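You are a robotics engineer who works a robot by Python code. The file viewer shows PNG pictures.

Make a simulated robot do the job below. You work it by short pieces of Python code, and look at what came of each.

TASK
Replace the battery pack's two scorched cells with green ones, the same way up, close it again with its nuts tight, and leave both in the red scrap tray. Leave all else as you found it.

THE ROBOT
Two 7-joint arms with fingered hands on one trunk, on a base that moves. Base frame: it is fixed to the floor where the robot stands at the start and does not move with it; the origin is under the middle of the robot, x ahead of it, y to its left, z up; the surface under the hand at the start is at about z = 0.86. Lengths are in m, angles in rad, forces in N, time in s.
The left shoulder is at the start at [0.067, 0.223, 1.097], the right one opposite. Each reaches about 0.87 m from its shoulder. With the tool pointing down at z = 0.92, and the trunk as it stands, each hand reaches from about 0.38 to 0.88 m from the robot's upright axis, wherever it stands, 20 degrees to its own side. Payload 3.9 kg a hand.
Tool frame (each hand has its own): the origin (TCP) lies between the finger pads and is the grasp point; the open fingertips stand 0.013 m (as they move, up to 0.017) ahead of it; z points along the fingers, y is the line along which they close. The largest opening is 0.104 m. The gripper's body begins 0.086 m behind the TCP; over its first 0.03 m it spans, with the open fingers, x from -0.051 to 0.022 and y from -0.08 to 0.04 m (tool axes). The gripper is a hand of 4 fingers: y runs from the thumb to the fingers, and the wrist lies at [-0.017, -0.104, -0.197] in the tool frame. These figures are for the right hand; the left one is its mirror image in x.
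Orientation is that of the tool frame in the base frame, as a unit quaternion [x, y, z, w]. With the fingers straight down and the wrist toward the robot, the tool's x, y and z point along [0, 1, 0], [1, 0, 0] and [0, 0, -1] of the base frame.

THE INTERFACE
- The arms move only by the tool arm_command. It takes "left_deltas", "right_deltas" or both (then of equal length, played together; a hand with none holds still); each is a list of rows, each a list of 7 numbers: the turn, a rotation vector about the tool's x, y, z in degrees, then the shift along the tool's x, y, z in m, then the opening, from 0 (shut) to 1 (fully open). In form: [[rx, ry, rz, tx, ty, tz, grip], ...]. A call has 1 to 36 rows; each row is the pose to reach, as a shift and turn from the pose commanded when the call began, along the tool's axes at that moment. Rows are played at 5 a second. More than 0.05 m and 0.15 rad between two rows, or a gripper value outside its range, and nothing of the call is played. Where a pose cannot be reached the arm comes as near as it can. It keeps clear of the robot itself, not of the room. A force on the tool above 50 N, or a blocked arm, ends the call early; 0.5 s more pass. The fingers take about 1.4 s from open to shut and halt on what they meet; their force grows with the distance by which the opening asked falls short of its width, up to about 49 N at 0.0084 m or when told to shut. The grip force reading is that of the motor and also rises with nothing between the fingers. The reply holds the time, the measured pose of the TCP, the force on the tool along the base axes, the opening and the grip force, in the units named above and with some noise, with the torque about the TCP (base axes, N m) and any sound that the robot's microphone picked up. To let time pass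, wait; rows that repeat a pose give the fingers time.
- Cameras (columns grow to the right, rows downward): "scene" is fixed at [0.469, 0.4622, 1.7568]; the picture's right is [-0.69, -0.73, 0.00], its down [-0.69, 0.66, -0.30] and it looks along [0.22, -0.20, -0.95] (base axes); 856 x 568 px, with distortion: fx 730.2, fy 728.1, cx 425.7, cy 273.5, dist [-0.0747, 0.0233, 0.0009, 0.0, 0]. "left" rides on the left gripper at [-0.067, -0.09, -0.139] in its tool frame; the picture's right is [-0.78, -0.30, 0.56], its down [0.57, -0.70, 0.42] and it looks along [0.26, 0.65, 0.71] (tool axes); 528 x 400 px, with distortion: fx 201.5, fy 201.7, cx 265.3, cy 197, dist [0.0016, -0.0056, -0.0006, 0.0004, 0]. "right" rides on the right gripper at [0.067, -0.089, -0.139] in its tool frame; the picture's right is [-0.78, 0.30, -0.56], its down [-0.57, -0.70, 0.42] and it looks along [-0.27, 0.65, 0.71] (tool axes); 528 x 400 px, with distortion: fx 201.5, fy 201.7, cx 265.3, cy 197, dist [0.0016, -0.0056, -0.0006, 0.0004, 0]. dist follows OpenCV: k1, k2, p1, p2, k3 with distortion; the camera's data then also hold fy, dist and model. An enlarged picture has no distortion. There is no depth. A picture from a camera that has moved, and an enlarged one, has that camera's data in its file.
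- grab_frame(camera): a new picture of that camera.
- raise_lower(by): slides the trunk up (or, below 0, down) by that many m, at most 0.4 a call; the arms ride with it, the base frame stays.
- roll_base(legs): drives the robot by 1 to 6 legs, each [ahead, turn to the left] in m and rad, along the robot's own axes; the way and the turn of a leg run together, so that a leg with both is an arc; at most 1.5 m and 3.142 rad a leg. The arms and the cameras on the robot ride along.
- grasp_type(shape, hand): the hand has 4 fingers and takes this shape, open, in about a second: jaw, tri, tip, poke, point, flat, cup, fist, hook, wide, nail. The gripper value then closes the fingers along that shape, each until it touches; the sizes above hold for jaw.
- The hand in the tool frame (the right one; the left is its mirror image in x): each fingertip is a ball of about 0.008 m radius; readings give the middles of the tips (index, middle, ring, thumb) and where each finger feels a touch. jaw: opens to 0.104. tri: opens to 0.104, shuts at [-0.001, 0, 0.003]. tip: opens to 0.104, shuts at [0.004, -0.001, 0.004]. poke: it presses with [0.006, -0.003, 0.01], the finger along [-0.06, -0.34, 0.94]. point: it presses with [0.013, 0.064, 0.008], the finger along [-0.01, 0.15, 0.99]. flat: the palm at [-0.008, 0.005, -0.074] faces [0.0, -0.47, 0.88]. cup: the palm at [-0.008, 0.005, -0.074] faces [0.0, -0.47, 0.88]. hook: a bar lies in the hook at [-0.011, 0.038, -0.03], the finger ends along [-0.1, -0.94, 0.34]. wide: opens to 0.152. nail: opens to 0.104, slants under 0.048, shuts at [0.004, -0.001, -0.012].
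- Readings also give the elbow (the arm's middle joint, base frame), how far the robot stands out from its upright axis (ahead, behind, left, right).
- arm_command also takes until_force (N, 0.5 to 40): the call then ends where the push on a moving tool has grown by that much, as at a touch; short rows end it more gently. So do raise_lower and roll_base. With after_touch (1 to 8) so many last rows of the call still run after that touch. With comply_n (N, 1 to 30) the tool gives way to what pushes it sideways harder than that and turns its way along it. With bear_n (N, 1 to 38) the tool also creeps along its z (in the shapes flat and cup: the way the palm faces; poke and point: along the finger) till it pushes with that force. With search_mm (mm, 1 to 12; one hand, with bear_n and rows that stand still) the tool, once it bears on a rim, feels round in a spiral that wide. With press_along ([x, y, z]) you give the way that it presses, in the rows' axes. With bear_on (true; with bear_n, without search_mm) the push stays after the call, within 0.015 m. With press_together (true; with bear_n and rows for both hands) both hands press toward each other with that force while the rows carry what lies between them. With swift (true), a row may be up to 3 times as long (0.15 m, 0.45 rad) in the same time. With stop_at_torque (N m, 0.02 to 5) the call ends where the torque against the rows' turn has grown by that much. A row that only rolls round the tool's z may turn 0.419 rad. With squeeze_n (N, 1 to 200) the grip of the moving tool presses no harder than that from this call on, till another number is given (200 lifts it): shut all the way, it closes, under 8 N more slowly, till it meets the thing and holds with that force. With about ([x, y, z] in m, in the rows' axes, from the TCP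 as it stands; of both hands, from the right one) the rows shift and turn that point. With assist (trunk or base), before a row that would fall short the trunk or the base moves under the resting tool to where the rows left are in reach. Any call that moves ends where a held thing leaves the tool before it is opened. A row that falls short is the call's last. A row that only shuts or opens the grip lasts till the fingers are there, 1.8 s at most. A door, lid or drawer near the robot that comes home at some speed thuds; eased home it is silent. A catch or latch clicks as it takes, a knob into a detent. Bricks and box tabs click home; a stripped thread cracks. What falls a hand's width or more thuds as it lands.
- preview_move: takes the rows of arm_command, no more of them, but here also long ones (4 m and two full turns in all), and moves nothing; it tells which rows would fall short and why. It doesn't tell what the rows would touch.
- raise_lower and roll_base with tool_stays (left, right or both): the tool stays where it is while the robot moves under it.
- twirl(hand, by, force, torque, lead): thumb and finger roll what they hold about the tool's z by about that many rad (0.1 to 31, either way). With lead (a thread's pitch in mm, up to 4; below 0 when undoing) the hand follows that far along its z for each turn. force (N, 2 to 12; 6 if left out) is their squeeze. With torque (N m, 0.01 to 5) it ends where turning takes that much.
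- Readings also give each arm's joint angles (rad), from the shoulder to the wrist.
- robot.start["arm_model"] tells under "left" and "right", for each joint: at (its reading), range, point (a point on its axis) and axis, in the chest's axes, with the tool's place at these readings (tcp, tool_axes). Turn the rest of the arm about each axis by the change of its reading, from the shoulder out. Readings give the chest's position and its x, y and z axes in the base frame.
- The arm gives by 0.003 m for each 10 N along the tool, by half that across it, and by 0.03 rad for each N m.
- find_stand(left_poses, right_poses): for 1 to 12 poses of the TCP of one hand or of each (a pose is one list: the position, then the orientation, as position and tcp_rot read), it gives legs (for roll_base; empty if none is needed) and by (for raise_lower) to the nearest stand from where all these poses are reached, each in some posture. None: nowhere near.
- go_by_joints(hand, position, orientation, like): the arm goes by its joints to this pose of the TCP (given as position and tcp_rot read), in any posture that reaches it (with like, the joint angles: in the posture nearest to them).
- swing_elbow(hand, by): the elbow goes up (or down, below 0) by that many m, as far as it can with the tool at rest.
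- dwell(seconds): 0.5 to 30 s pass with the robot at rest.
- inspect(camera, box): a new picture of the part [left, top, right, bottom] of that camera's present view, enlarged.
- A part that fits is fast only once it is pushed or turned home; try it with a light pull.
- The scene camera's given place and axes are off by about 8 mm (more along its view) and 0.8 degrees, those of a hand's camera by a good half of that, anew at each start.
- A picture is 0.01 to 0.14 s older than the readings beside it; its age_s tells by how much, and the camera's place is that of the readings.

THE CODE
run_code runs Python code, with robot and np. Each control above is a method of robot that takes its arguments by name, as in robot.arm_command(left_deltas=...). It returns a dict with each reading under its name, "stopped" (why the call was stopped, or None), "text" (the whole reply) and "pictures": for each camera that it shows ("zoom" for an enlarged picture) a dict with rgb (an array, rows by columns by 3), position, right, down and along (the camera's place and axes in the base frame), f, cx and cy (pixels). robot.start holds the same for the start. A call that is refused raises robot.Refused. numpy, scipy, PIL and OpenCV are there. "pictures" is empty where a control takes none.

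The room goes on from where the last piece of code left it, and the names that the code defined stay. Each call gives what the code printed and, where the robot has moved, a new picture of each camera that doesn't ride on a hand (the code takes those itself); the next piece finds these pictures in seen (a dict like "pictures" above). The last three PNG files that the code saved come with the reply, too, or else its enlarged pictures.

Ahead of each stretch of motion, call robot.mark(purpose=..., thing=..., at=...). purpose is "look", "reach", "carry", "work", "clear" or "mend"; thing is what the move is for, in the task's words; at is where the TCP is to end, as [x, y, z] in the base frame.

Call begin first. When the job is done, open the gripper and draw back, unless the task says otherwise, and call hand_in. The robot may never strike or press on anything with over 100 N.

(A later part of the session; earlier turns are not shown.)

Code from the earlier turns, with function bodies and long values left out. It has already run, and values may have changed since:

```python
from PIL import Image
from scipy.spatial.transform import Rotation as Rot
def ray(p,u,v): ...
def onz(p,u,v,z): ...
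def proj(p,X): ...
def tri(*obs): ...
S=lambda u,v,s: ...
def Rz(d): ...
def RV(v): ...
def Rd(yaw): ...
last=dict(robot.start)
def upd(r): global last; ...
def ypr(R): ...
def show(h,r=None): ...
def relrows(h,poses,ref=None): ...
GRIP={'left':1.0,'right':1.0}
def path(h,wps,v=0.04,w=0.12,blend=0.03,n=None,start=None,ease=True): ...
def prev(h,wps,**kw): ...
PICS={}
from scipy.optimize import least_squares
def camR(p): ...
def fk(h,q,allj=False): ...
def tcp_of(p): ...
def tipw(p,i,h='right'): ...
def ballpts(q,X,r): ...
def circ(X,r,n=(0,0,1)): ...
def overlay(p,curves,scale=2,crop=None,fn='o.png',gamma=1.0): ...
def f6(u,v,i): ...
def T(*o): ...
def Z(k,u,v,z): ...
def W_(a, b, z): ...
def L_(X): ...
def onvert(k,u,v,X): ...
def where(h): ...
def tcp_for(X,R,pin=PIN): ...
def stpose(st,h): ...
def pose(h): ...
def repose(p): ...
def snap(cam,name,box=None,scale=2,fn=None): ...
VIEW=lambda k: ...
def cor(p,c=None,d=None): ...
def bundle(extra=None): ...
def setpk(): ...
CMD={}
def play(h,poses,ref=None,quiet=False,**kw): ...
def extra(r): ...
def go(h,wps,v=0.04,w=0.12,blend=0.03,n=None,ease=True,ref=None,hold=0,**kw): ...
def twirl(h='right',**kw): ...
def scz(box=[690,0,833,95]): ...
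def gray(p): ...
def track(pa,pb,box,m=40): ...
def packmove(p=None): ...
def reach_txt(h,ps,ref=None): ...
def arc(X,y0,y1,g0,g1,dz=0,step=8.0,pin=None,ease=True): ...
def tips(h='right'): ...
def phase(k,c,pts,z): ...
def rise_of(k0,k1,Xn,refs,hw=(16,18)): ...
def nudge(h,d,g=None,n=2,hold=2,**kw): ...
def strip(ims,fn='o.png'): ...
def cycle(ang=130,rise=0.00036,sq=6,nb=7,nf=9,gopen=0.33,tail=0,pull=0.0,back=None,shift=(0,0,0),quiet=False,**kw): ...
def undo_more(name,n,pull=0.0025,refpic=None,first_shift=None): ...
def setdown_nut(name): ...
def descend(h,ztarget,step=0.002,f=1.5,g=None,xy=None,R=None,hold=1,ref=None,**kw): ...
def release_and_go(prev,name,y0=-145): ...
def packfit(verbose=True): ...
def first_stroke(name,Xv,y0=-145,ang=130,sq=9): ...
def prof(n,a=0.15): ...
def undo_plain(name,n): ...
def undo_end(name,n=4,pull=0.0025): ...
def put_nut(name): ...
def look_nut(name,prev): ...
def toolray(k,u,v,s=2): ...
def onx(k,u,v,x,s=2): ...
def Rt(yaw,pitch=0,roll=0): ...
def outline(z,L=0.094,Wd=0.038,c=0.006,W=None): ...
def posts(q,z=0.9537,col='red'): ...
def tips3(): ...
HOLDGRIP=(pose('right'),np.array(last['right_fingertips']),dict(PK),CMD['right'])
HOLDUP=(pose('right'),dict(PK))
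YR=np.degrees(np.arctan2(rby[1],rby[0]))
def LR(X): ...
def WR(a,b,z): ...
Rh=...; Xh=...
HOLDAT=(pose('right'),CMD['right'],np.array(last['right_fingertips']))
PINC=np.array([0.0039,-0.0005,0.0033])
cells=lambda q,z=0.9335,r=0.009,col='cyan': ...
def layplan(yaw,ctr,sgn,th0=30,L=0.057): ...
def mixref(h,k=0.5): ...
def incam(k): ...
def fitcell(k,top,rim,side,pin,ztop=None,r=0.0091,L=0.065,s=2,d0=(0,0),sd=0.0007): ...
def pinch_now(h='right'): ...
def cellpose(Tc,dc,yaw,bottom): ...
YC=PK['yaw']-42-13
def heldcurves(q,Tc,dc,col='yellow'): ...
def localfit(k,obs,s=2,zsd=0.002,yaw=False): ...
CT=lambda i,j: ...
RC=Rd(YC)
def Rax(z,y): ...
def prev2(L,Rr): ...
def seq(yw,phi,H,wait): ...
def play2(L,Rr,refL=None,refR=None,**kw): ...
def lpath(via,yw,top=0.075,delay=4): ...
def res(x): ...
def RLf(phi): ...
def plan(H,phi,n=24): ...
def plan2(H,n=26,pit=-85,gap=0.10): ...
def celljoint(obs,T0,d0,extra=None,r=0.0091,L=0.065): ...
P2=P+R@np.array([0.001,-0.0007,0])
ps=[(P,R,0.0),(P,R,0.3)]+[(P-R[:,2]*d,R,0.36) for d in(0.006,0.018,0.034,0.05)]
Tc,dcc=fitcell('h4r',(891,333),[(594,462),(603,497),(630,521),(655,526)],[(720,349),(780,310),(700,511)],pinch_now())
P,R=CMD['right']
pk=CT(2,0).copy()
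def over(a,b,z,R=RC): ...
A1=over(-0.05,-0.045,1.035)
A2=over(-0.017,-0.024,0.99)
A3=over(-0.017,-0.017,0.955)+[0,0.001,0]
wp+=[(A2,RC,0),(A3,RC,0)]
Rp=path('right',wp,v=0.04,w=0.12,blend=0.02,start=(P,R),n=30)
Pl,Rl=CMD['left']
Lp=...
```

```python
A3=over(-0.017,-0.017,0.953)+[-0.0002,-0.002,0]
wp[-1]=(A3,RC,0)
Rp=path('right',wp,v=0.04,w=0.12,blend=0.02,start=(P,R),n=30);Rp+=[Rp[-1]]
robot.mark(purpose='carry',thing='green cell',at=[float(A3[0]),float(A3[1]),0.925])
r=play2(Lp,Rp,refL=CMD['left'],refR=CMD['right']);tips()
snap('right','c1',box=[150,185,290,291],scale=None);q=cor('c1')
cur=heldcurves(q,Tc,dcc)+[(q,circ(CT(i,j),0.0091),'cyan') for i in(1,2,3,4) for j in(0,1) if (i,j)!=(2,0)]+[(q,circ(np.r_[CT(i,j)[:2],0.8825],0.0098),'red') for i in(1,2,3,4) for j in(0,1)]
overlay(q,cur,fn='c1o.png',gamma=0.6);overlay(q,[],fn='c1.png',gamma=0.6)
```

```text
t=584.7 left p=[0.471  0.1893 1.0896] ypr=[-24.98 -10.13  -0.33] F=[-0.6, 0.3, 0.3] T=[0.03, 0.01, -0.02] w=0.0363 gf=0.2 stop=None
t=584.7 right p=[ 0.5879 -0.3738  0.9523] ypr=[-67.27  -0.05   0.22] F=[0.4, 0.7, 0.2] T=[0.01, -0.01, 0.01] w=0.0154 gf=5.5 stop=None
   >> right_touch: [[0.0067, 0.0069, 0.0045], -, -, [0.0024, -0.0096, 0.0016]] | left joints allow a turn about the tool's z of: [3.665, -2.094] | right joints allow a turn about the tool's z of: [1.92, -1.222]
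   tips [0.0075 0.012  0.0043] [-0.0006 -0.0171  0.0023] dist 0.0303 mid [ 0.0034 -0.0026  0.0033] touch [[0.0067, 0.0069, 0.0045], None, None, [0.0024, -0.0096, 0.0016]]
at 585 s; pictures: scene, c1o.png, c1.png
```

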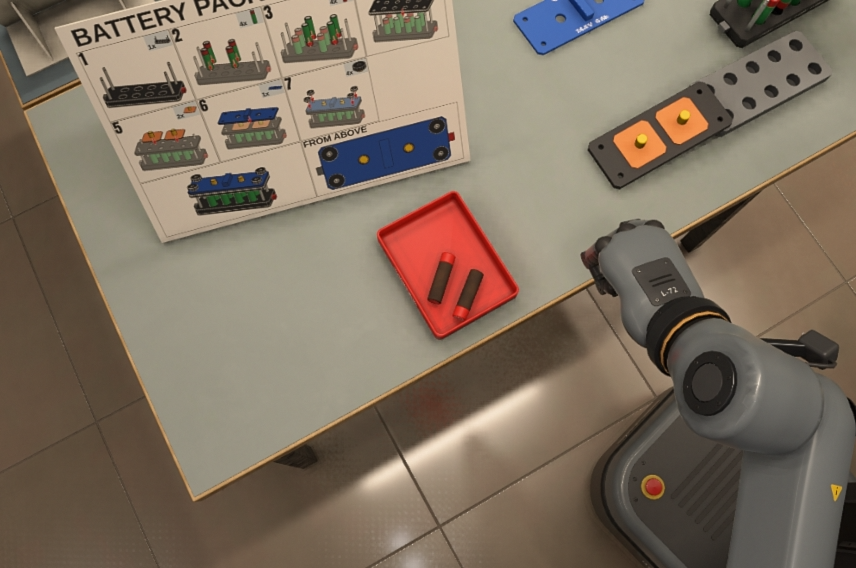

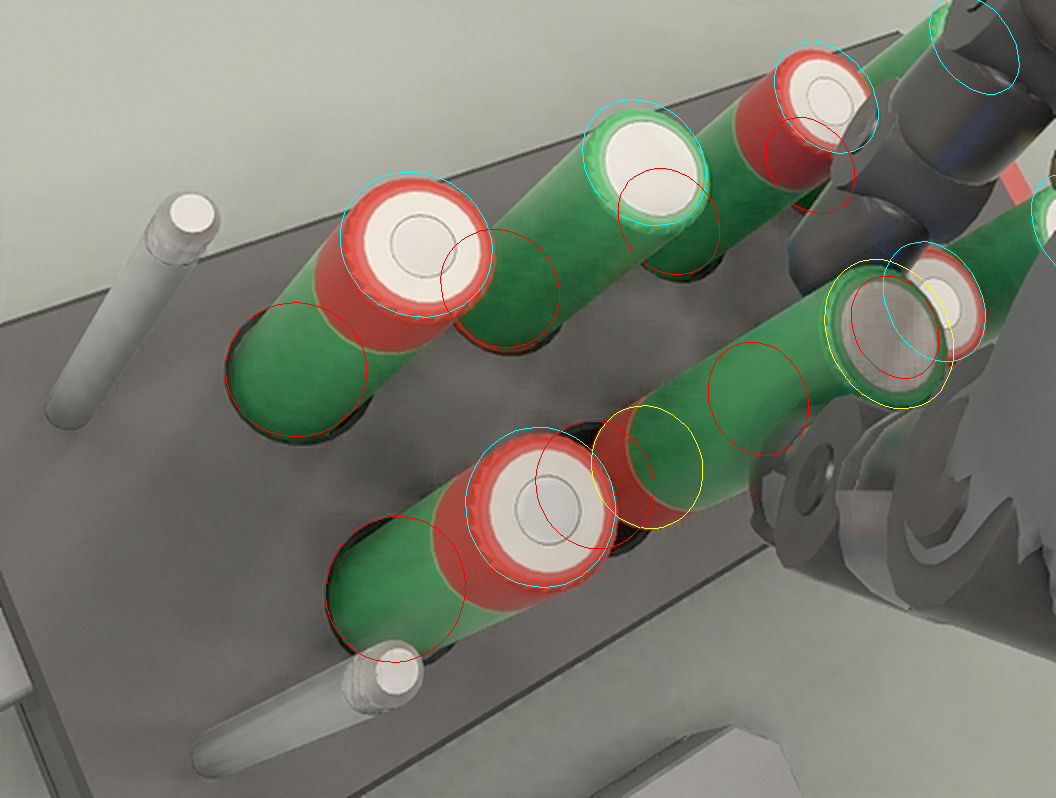

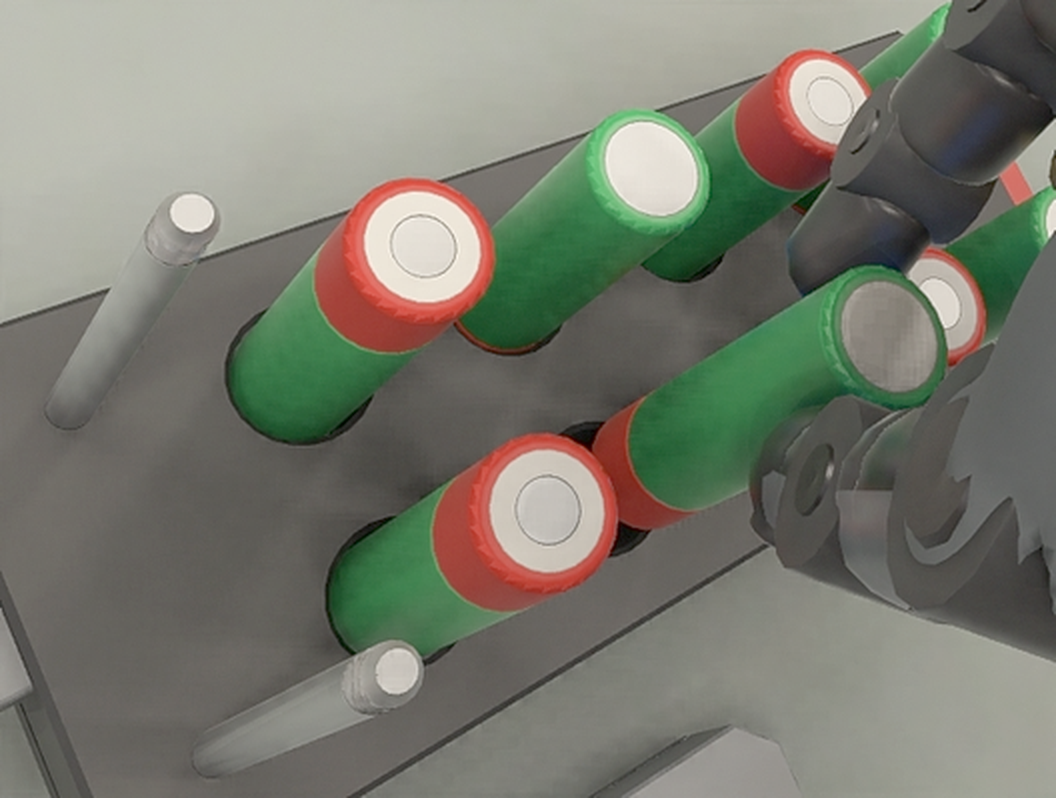

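```python
Tc,dcc=fitcell('c1',(888,336),[(593,455),(622,521),(650,529)],[(720,350),(780,312),(720,503)],pinch_now())
obs=[(CT(1,1),423,246),(CT(2,1),651,169),(CT(3,1),830,101),(CT(1,0),548,510),(W_(-.08,.024,.9537),193,213),(W_(-.08,-.024,.9537),397,669),(W_(-.08,.024,.8825),67,408),(W_(-.08,-.024,.8825),216,755)]
off=localfit('c1',obs)
def rimfit(k,pts,z=0.8825):
    q=cor(k)
    def res(x): return np.r_[[(np.linalg.norm(onz(q,*S(u,v,2),z+x[2])[:2]-C[:2]-x[:2])-x[3])/0.0002 for C,u,v in pts],(x[2]-off[2])/0.0005,(x[3]-0.0098)/0.0005]
    s=least_squares(res,[0,0,0,0.0098],x_scale=1e-3);print('  rim off',np.round(s.x*1000,2),np.round(s.fun,1));return s.x
x=rimfit('c1',[(CT(2,0),587,422),(CT(2,0),566,428),(CT(2,0),615,556),(CT(2,0),640,546),(CT(1,1),225,375),(CT(1,1),300,445),(CT(1,1),262,311),(CT(1,1),371,402),(CT(1,0),326,595),(CT(1,0),388,518),(CT(1,0),445,654),(CT(2,1),508,355),(CT(2,1),560,327),(CT(3,1),684,282),(CT(3,1),721,260)])
P,R=pose('right');B=P+R@(Tc+dcc*0.065);print('bottom',B,'pocket',CT(2,0)[:2]+x[:2],CT(2,0)[:2]+off[:2],'tilt',np.degrees((R@dcc)[:2]))
```

```text
top [ 0.0037 -0.0022 -0.0091] tilt deg [-0.6   0.33] bottom [ 0.003  -0.0019  0.0559] res [-0.  -0.  -0.1  0.3 -0.2 -0.2 -0.1 -0.1  0.6  0.3  0. ]
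  offset mm [-0.74  0.01 -0.04] yaw 0.0 rms 0.92
  rim off [-0.9  -0.11  0.28 10.47] [-0.6  0.7  0.2  1.8  0.  -0.5  0.7  0.3 -0.2 -0.3 -0.2 -0.5 -0.8  0.2 -0.3  0.7  1.3]
bottom [ 0.5901 -0.3709  0.8964] pocket [ 0.5911 -0.3702] [ 0.5913 -0.37  ] tilt [-0.2547 -0.5135]
at 585 s; pictures: none, as the robot has not moved
```

```python
Pc,Rc=CMD['right'];d=np.array([0.0011,0.0008,0])
zs=[-0.004,-0.008,-0.0115,-0.015,-0.0185,-0.022,-0.0245,-0.0265,-0.028,-0.029]
ps=[(Pc+d*min(1,(i+1)/2)+[0,0,z],Rc,0) for i,z in enumerate(zs)]
r=play('right',ps,ref=(Pc,Rc),until_force=2.0);tips()
if r['stopped']: CMD['right']=pose('right')
snap('right','c2',box=[150,185,290,291],scale=None);overlay(cor('c2'),[],fn='c2.png',gamma=0.6)
```

```text
t=587.3 right p=[ 0.5897 -0.3744  0.9267] ypr=[-67.27  -0.05   0.22] F=[-0.4, 0.6, 1.7] T=[0.0, -0.06, -0.01] w=0.013 gf=7.3 stop=stopped in row 10 (right hand): the force on the tool changed by as much as was asked; the commanded pose now lies on the row's line, as far along as the tool got
   >> right_touch: [[0.006, 0.0068, 0.0044], -, -, [0.0001, -0.0101, 0.0034]] | right joints allow a turn about the tool's z of: [4.887, -1.222] | stopped in row 10 (right hand): the force on the tool changed by as much as was asked; the commanded pose now lies on the row's line, as far along as the tool got
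   tips [0.0075 0.012  0.0043] [ 0.0001 -0.0157  0.0023] dist 0.0287 mid [ 0.0038 -0.0018  0.0033] touch [[0.006, 0.0068, 0.0044], None, None, [0.0001, -0.0101, 0.0034]]
at 587 s; pictures: scene, c2.png
```

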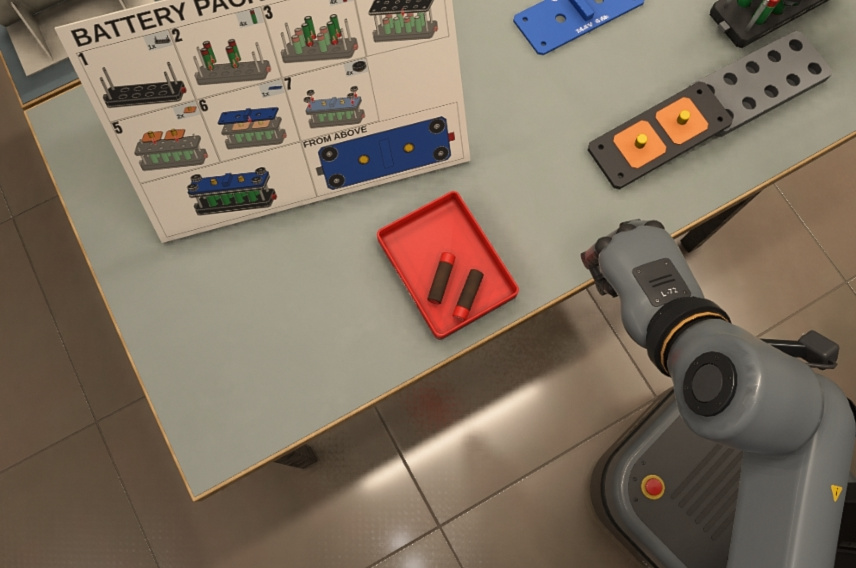

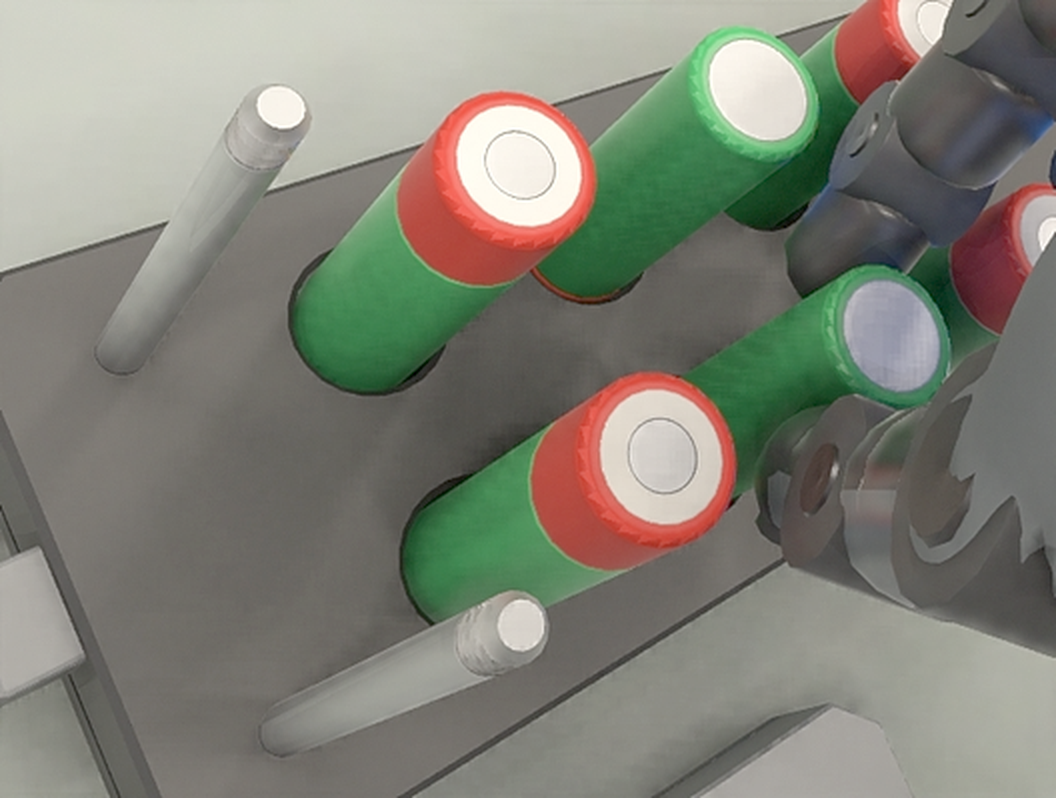

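```python
off=localfit('c2',[(CT(1,1),520,164),(CT(2,1),757,90),(CT(1,0),662,456),(W_(-.08,.024,.9537),282,108),(W_(-.08,-.024,.9537),520,626),(W_(-.08,.024,.8825),119,352),(W_(-.08,-.024,.8825),284,732)])
P,R=pose('right');print('held top',P+R@Tc-off,CT(2,0))
P,R=CMD['right']
robot.mark(purpose='clear',thing='green cell',at=[float(P[0]),float(P[1]),0.985])
ps=[(P,R,0.26)]+[(P+[0,0,z],R,0.27) for z in(0.004,0.014,0.028,0.043,0.055)]
r=play('right',ps,ref=(P,R))
snap('right','c3',box=[120,170,300,306],scale=None);q=cor('c3')
cur=[(q,circ(CT(i,j),0.0091),'cyan') for i in(1,2,3,4) for j in(0,1)]
overlay(q,cur,fn='c3.png',gamma=0.7)
packfit()
snap('scene','c3s',box=[560,20,780,200],scale=1.3)
```

```text
offset mm [-0.07 -1.7   0.3 ] yaw 0.0 rms 1.2
held top [ 0.5923 -0.3692  0.9355] [ 0.592  -0.3701  0.934 ]
t=589.9 right p=[ 0.5895 -0.3739  0.9804] ypr=[-67.27   0.07   0.25] F=[0.1, 0.6, 0.0] T=[-0.02, -0.04, 0.02] w=0.0274 gf=0.1 stop=None
   >> right joints allow a turn about the tool's z of: [1.745, -1.222]
  pack shift mm [2.1  0.04] turn 0.79 n 4 err 0.08
at 590 s; pictures: scene, c3.png, c3s.png
```

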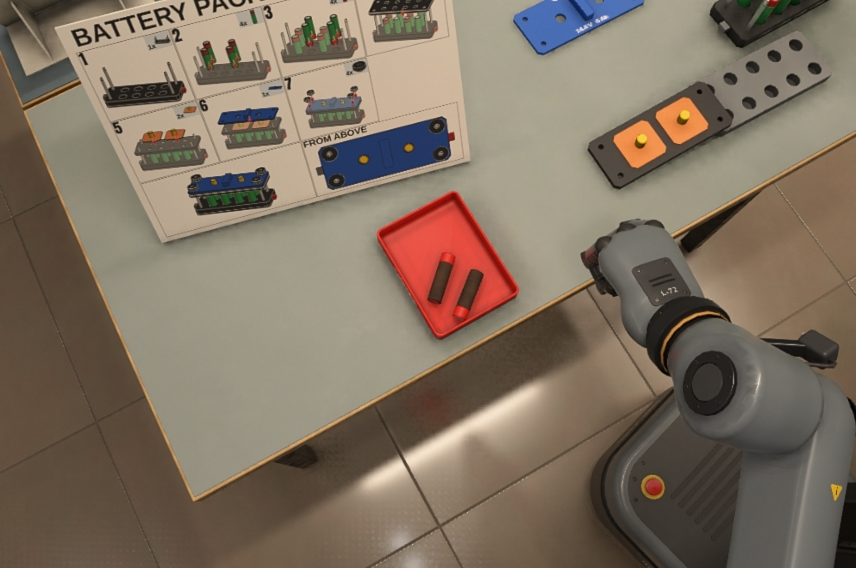

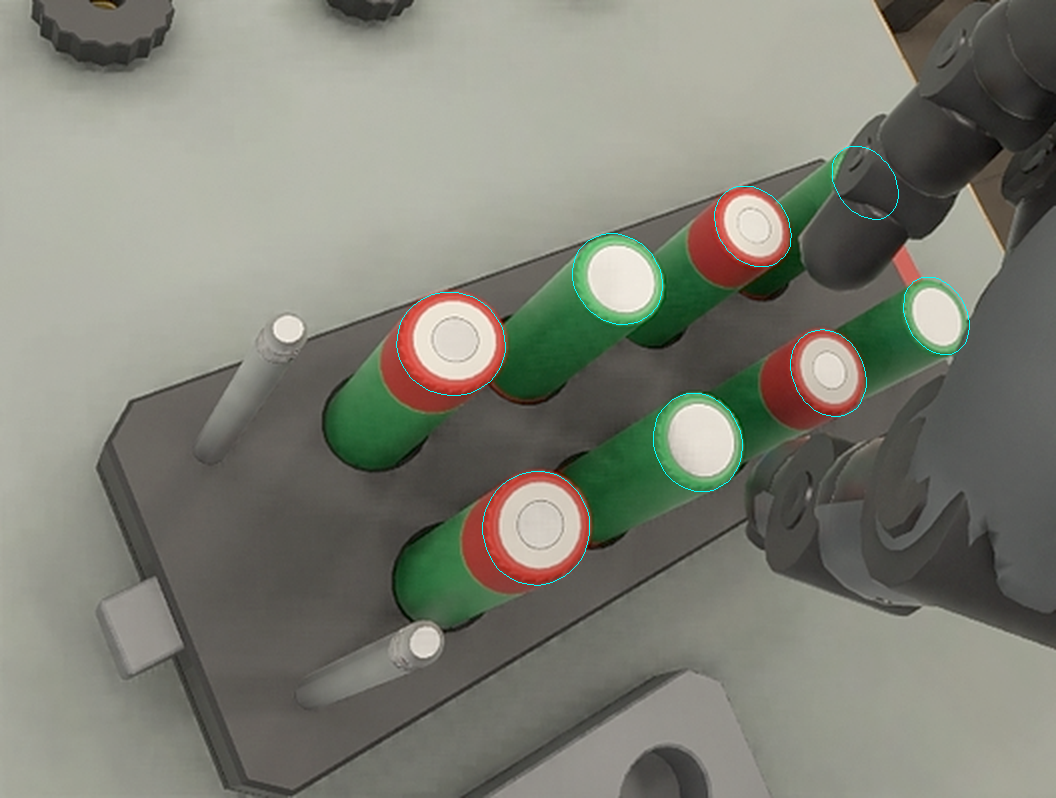

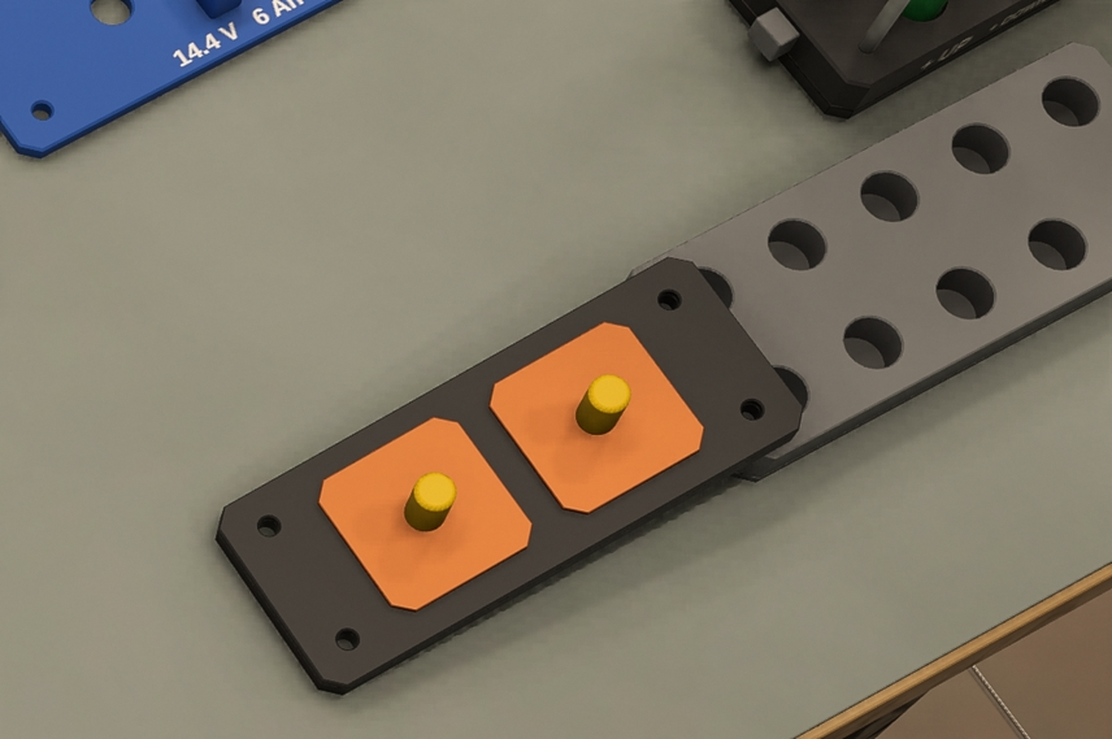

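```python
print(HOLDAT[0][0],ypr(HOLDAT[0][1]),HOLDAT[1][0],ypr(HOLDAT[1][1]),HOLDAT[2]);print(Xh,ypr(Rh),YR)
print(HOLDGRIP);print(HOLDUP)
for k in('k5','k6','k7','k8','l3','l4','l5'):
    if k in PICS:
        P,R=tcp_of(PICS[k]);st=PICS[k]['state'];print(k,P,np.round(ypr(R),2),st['right_gripper_width'],st['right_fingertips'],PICS[k]['f'],PICS[k]['rgb'].shape)
def sheet(ks,fn,gamma=0.7,cols=2,scale=1.4):
    ims=[overlay(cor(k),[],scale=scale,fn=None,gamma=gamma) for k in ks];w=max(i.width for i in ims);h=max(i.height for i in ims)
    im=Image.new('RGB',(w*cols,h*((len(ims)+cols-1)//cols)));[im.paste(i,(w*(n%cols),h*(n//cols))) for n,i in enumerate(ims)];im.save(fn)
sheet(['k5','k6','k7','k8'],'ks.png');sheet(['l4','l5'],'ls.png')
```

```text
[ 0.5761 -0.0899  0.8791] [-14.3025  -0.7897  -5.8666] [ 0.576  -0.0899  0.8781] [-13.9341  -0.8336  -5.848 ] [[ 0.0114  0.0424  0.0042]
 [-0.0109  0.0432  0.0041]
 [-0.0302 -0.005  -0.0636]
 [-0.0007 -0.044   0.0037]]
[ 0.5766 -0.0911  0.8791] [-14.1247  -0.8     -5.4   ] -14.124702322464762
((array([ 0.6047, -0.3912,  0.935 ]), array([[ 0.2145,  0.9766,  0.0123],
       [ 0.9767, -0.2145, -0.0031],
       [-0.0003,  0.0127, -0.9999]])), array([[ 0.0114,  0.0424,  0.0042],
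       [-0.0109,  0.0432,  0.0041],
       [-0.031 , -0.0074, -0.0627],
       [-0.0001, -0.044 ,  0.0031]]), {'c': array([ 0.605 , -0.3902]), 'yaw': np.float64(-12.19406677306086)}, (array([ 0.6046, -0.3906,  0.9352]), array([[ 0.2112,  0.9773,  0.0136],
       [ 0.9774, -0.2112, -0.0029],
       [ 0.    ,  0.014 , -0.9999]])))
((array([ 0.6034, -0.392 ,  0.9709]), array([[ 0.2135,  0.9769,  0.0122],
       [ 0.9769, -0.2135, -0.0023],
       [ 0.0004,  0.0124, -0.9999]])), {'c': array([ 0.605 , -0.3902]), 'yaw': np.float64(-12.197478487924183)})
k5 [ 0.6047 -0.3912  0.935 ] [-12.39  -0.73  -0.02] 0.0747 [[0.0114, 0.0424, 0.0042], [-0.0109, 0.0432, 0.0041], [-0.031, -0.0074, -0.0627], [-0.0001, -0.044, 0.0031]] 445.4 (399, 528, 3)
k6 [ 0.6049 -0.3908  0.9367] [-12.34  -0.68   0.01] 0.0747 [[0.0114, 0.0424, 0.0042], [-0.0109, 0.0432, 0.0041], [-0.0302, -0.005, -0.0636], [-0.0001, -0.044, 0.0031]] 445.4 (399, 528, 3)
k7 [ 0.6045 -0.3918  0.9461] [-12.34  -0.64   0.07] 0.0747 [[0.0114, 0.0424, 0.0042], [-0.0109, 0.0432, 0.0041], [-0.0302, -0.005, -0.0636], [-0.0001, -0.044, 0.0031]] 445.4 (399, 528, 3)
k8 [ 0.6034 -0.392   0.9709] [-12.33  -0.71   0.02] 0.0747 [[0.0114, 0.0424, 0.0042], [-0.0109, 0.0432, 0.0041], [-0.0302, -0.005, -0.0636], [-0.0001, -0.044, 0.0031]] 445.4 (399, 528, 3)
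l3 [ 0.576  -0.0899  0.8796] [-13.93  -0.83  -5.85] 0.0743 [[0.0114, 0.0424, 0.0042], [-0.0109, 0.0432, 0.0041], [-0.0302, -0.005, -0.0636], [-0.0001, -0.044, 0.0031]] 882.6 (399, 528, 3)
l4 [ 0.5761 -0.0899  0.8791] [-14.3   -0.79  -5.87] 0.0743 [[0.0114, 0.0424, 0.0042], [-0.0109, 0.0432, 0.0041], [-0.0302, -0.005, -0.0636], [-0.0007, -0.044, 0.0037]] 445.4 (399, 528, 3)
l5 [ 0.5762 -0.0898  0.8793] [-14.27  -0.93  -5.85] 0.0928 [[0.0123, 0.0534, 0.0045], [-0.0108, 0.0543, 0.0041], [-0.0303, -0.0062, -0.0544], [-0.0006, -0.0552, 0.0038]] 445.4 (399, 528, 3)
at 590 s; pictures: ks.png, ls.png
```

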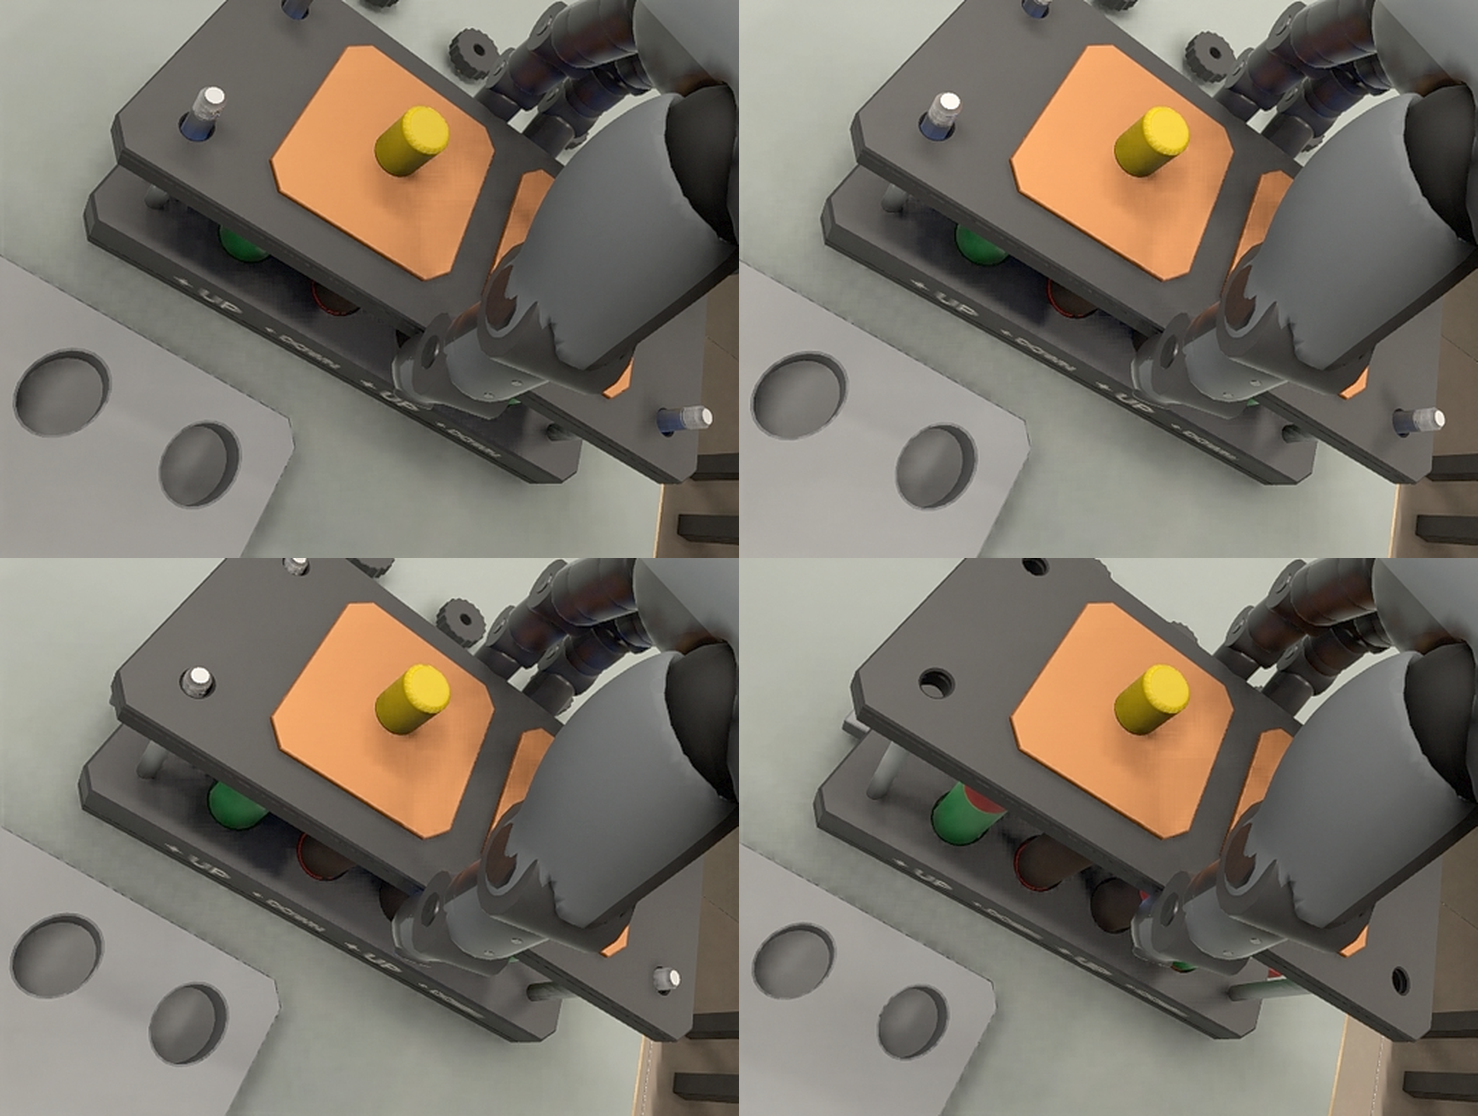

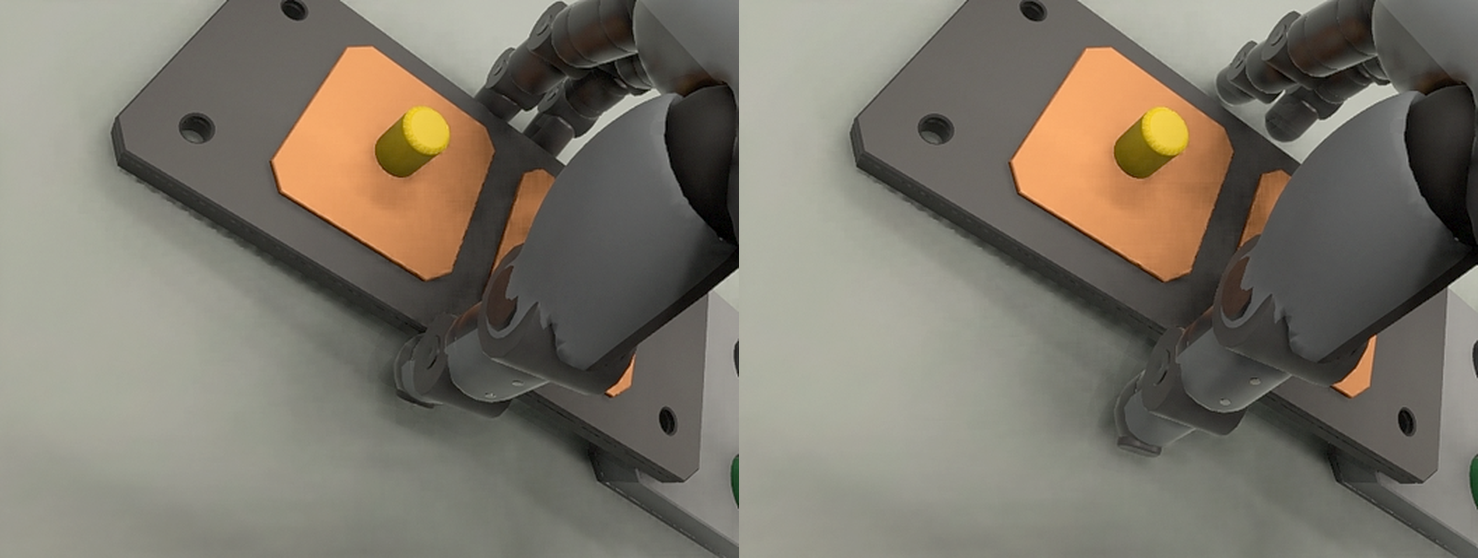

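```python
Ph,Rh2=HOLDAT[1]
robot.mark(purpose='reach',thing='cell holder of the battery pack',at=[float(x) for x in Ph])
upd(robot.grasp_type(shape='tri',hand='right'));GRIP['right']=1.0;show('right')
P,R=CMD['right']
ps=path('right',[(np.array([0.585,-0.28,0.985]),Rt(-45,0,-1),0.95),(Ph+[0,-0.01,0.065],Rh2,0.92),(Ph+[0,0,0.035],Rh2,0.9),(Ph+[0,0,0.003],Rh2,0.9)],v=0.035,w=0.12,blend=0.025,start=(P,R))
ps+=[ps[-1]];print(len(ps),reach_txt('right',ps))
r=play('right',ps,ref=(P,R))
snap('right','m1',box=[130,160,330,340],scale=None);sheet(['l5','m1'],'m1.png')
```

```text
t=590.8 right p=[ 0.5894 -0.3737  0.9804] ypr=[-67.27  -0.05   0.22] F=[0.3, 1.0, -0.6] T=[-0.01, 0.03, 0.01] w=0.0995 gf=0.2 stop=None
14 every row is in reach
t=593.8 right p=[ 0.5734 -0.0898  0.8782] ypr=[-13.88  -0.76  -6.28] F=[-0.4, -0.1, -0.2] T=[0.02, -0.02, -0.01] w=0.0908 gf=0.1 stop=None
   >> right joints allow a turn about the tool's z of: [5.411, -0.873]
at 594 s; pictures: scene, m1.png
```

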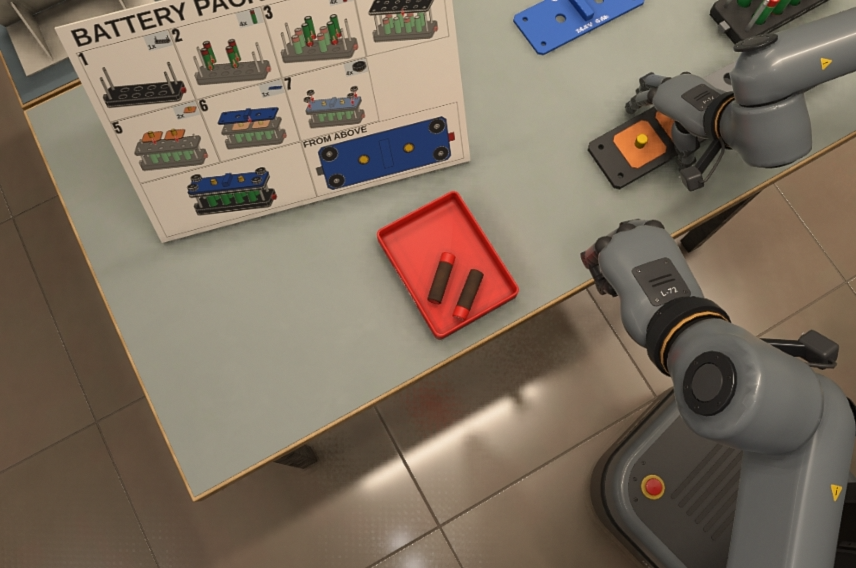

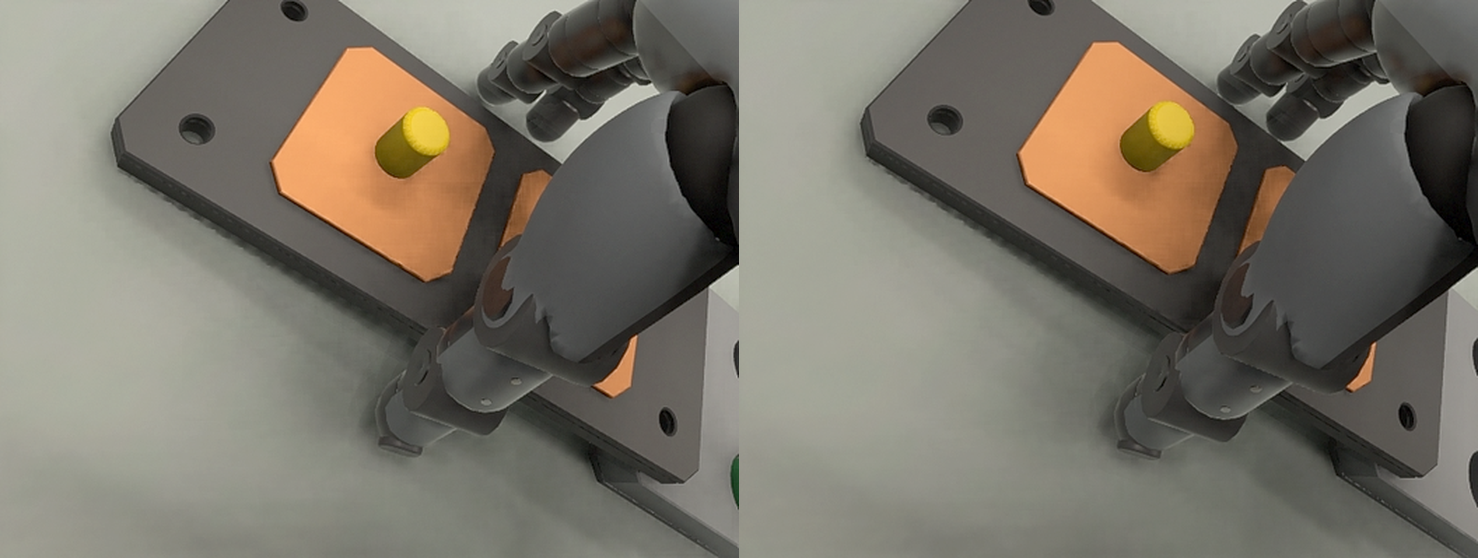

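```python
def tplane(k,u,v,R0_,P0_,z):
    # point on world-horizontal plane z of the seated reference pose (P0_,R0_), in tool frame
    t=incam(k);o,d=ray(t,*S(u,v,2));o=P0_+R0_@o;d=R0_@d;X=o+d*(z-o[2])/d[2];return R0_.T@(X-P0_)
P5,R5=tcp_of(PICS['k5'])
HP=[(281,182,0.9372),(421,16,0.9372),(952,603,0.9372),(608,183,0.9559),(168,175,0.9372),(392,240,0.9387),(622,396,0.9387),(515,68,0.9387),(985,668,0.9372)]
def relfit(kref,knew,pts,hw=13,m=20,prior_rot=0.012,skip=(),verbose=True):
    t=incam(kref);Xs=[];uv=[];sc=[]
    for i,(u,v,z) in enumerate(pts):
        if i in skip: continue
        c=np.array(S(u,v,2));box=[int(round(c[0]))-hw,max(0,int(round(c[1]))-hw),int(round(c[0]))+hw,int(round(c[1]))+hw]
        try: d,mx=track(PICS[kref],PICS[knew],box,m=m)
        except Exception as e: continue
        sc.append(round(float(mx),2))
        if mx>0.85: Xs.append(tplane(kref,u,v,R5,P5,z));uv.append(c+d)
    Xs=np.array(Xs);uv=np.array(uv)
    def res(x): return np.r_[((proj(t,Xs@Rot.from_rotvec(x[3:]).as_matrix().T+x[:3])-uv)/0.4).ravel(),x[3:]/prior_rot]
    s=least_squares(res,np.zeros(6),x_scale=1e-3,loss='soft_l1')
    if verbose: print('  shift tool mm',np.round(s.x[:3]*1000,2),'rot deg',np.round(np.degrees(s.x[3:]),2),'n',len(Xs),sc,'res',np.round(s.fun,1))
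    return s.x
x=relfit('l5','m1',HP);x4=relfit('l4','l5',HP);x5=relfit('k5','l4',HP)
```

```text
  shift tool mm [-0.5   2.48  0.02] rot deg [-0.1   0.26  0.45] n 8 [0.96, 0.66, 0.98, 0.96, 0.98, 0.98, 0.98, 0.99, 0.98] res [-0.4 -0.3 -0.  -0.2  0.7  0.2  0.3  0.4 -0.3 -0.1 -0.  -0.3 -0.2  0.1  0.1  0.2 -0.1  0.4  0.7]
  shift tool mm [-0.15 -0.17  0.19] rot deg [ 0.02 -0.    0.02] n 9 [0.98, 0.99, 0.99, 0.98, 1.0, 1.0, 0.99, 0.99, 0.97] res [-0.1 -0.  -0.3 -0.2 -0.3 -0.  -0.4  0.1  0.3  0.  -0.1 -0.   0.4  0.1  0.2 -0.   0.2  0.1  0.  -0.   0. ]
  shift tool mm [-0.15  0.04 -0.33] rot deg [-0.04 -0.36 -0.18] n 5 [0.56, 0.75, 0.66, 0.97, 0.97, 0.98, 0.97, 0.99, 0.55] res [ 0.   0.   0.5 -0.5 -0.5  0.9  0.2  0.1 -0.4 -0.4 -0.1 -0.5 -0.3]
at 594 s; pictures: none, as the robot has not moved
```

```python
P,R=CMD['right'];P2=P+R@x[:3];R2=R@Rot.from_rotvec(x[3:]*0.8).as_matrix()
r=play('right',[(P2,R2,0.84),(P2,R2,0.80)],ref=(P,R))
snap('right','m2',box=[130,160,330,340],scale=None);x=relfit('l5','m2',HP)
print(last['right_fingertips'])
```

```text
t=594.9 right p=[ 0.5762 -0.0896  0.8781] ypr=[-13.93  -1.1   -5.66] F=[-0.4, 0.0, 0.2] T=[0.04, 0.04, -0.02] w=0.0839 gf=0.1 stop=None
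   >> right joints allow a turn about the tool's z of: [5.411, -0.873]
  shift tool mm [-0.18  1.17  1.06] rot deg [ 0.25 -0.27  0.82] n 9 [0.95, 0.92, 0.98, 0.97, 0.98, 0.99, 0.98, 1.0, 0.96] res [ 0.5 -0.1 -1.5 -1.5 -0.2 -0.2  0.1  0.3 -0.1  0.4  0.3 -0.4 -0.8  0.   0.6  0.8  0.3  0.1  0.4 -0.4  1.2]
[[0.0114, 0.0483, 0.0046], [-0.0105, 0.0477, 0.0049], [-0.0299, -0.0085, -0.0547], [0.0, -0.0459, 0.0034]]
at 595 s; pictures: scene, 489_zoom.png
```

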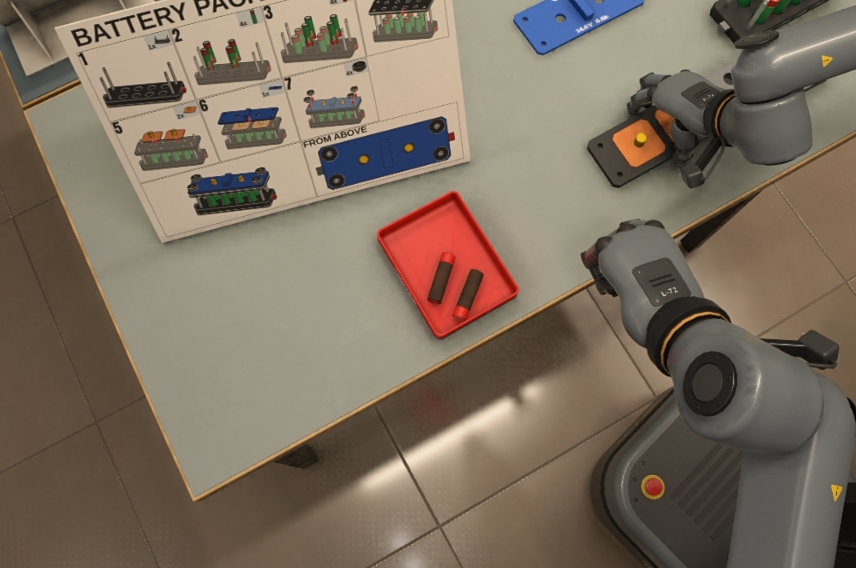

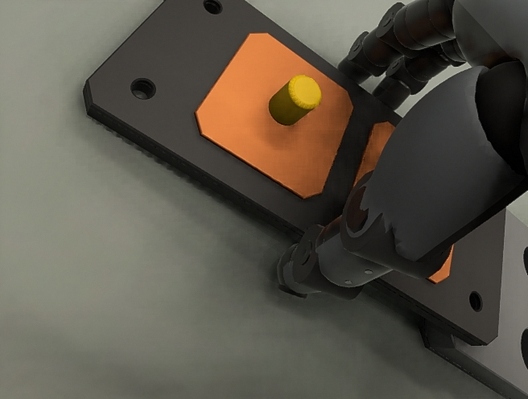

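```python
snap('scene','m2s',box=[560,20,780,200],scale=1.3)
for u,v in((268,525),(347,639),(434,491)):
    c=np.round(S(u,v,1.3)).astype(int);print(track(PICS['c3s'],PICS['m2s'],[c[0]-15,c[1]-15,c[0]+15,c[1]+15],m=20))
snap('right','m2b',box=[130,160,330,340],scale=None);x=relfit('l5','m2b',HP);sheet(['l4','m2b'],'m2.png')
print(last['text'][:1500])
```

```text
(array([-2.2574, -3.894 ]), 0.9842413663864136)
(array([-2.8817, -3.8518]), 0.9812038540840149)
(array([-2.7755, -2.8455]), 0.9343920946121216)
  shift tool mm [-0.18  1.17  1.06] rot deg [ 0.25 -0.27  0.82] n 9 [0.95, 0.92, 0.98, 0.97, 0.98, 0.99, 0.98, 0.99, 0.96] res [ 0.5 -0.1 -1.5 -1.5 -0.1 -0.2  0.1  0.3 -0.1  0.4  0.3 -0.4 -0.8  0.   0.6  0.8  0.3  0.1  0.4 -0.4  1.2]
time_s: 594.9
left_position: [0.4709, 0.1894, 1.0897]
left_tcp_rot: [0.84, 0.535, 0.045, 0.076]
left_ft_force: [0.1, 0.1, -0.1]
left_wrist_torque: [-0.02, -0.01, -0.01]
left_gripper_width: 0.0363
left_gripper_force: 0.2
left_shape: tip
left_fingertips: [[-0.0092, 0.0254, 0.0042], [0.0115, -0.004, -0.0456], [0.0293, -0.0072, -0.0543], [-0.0003, -0.028, 0.0027]]
left_joint angles: [0.213, 1.822, 0.302, 2.452, 1.653, -0.991, 0.674]
left_elbow: [0.104, 0.5007, 1.1851]
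right_position: [0.5762, -0.0896, 0.8781]
right_tcp_rot: [0.787, 0.615, -0.033, 0.038]
right_ft_force: [-0.4, 0.0, 0.2]
right_wrist_torque: [0.04, 0.04, -0.02]
right_gripper_width: 0.0839
right_gripper_force: 0.1
right_shape: tri
right_fingertips: [[0.0114, 0.0483, 0.0046], [-0.0105, 0.0477, 0.0049], [-0.0299, -0.0085, -0.0547], [0.0, -0.0459, 0.0034]]
right_joint angles: [1.691, 0.956, -1.616, 1.752, -2.025, 1.297, -1.665]
right_elbow: [0.3344, -0.3542, 1.1912]
right joints allow a turn about the tool's z of: [5.411, -0.873]
trunk travel left (down, up): [-0.551, 0.389]
robot x, y, heading: [0.0012, 0.0005, -0.005]
stands out: [0.648, 0.237, 0.573, 0.428]
chest position: [0.0013, -0.0005, 1.0977]
chest axes: [[1.0, 0.0, -0.0001], [0.0, 1.0, -0.0001], [0.0001, 0.0001, 1.0]]
at 595 s; pictures: m2s.png, m2.png
```

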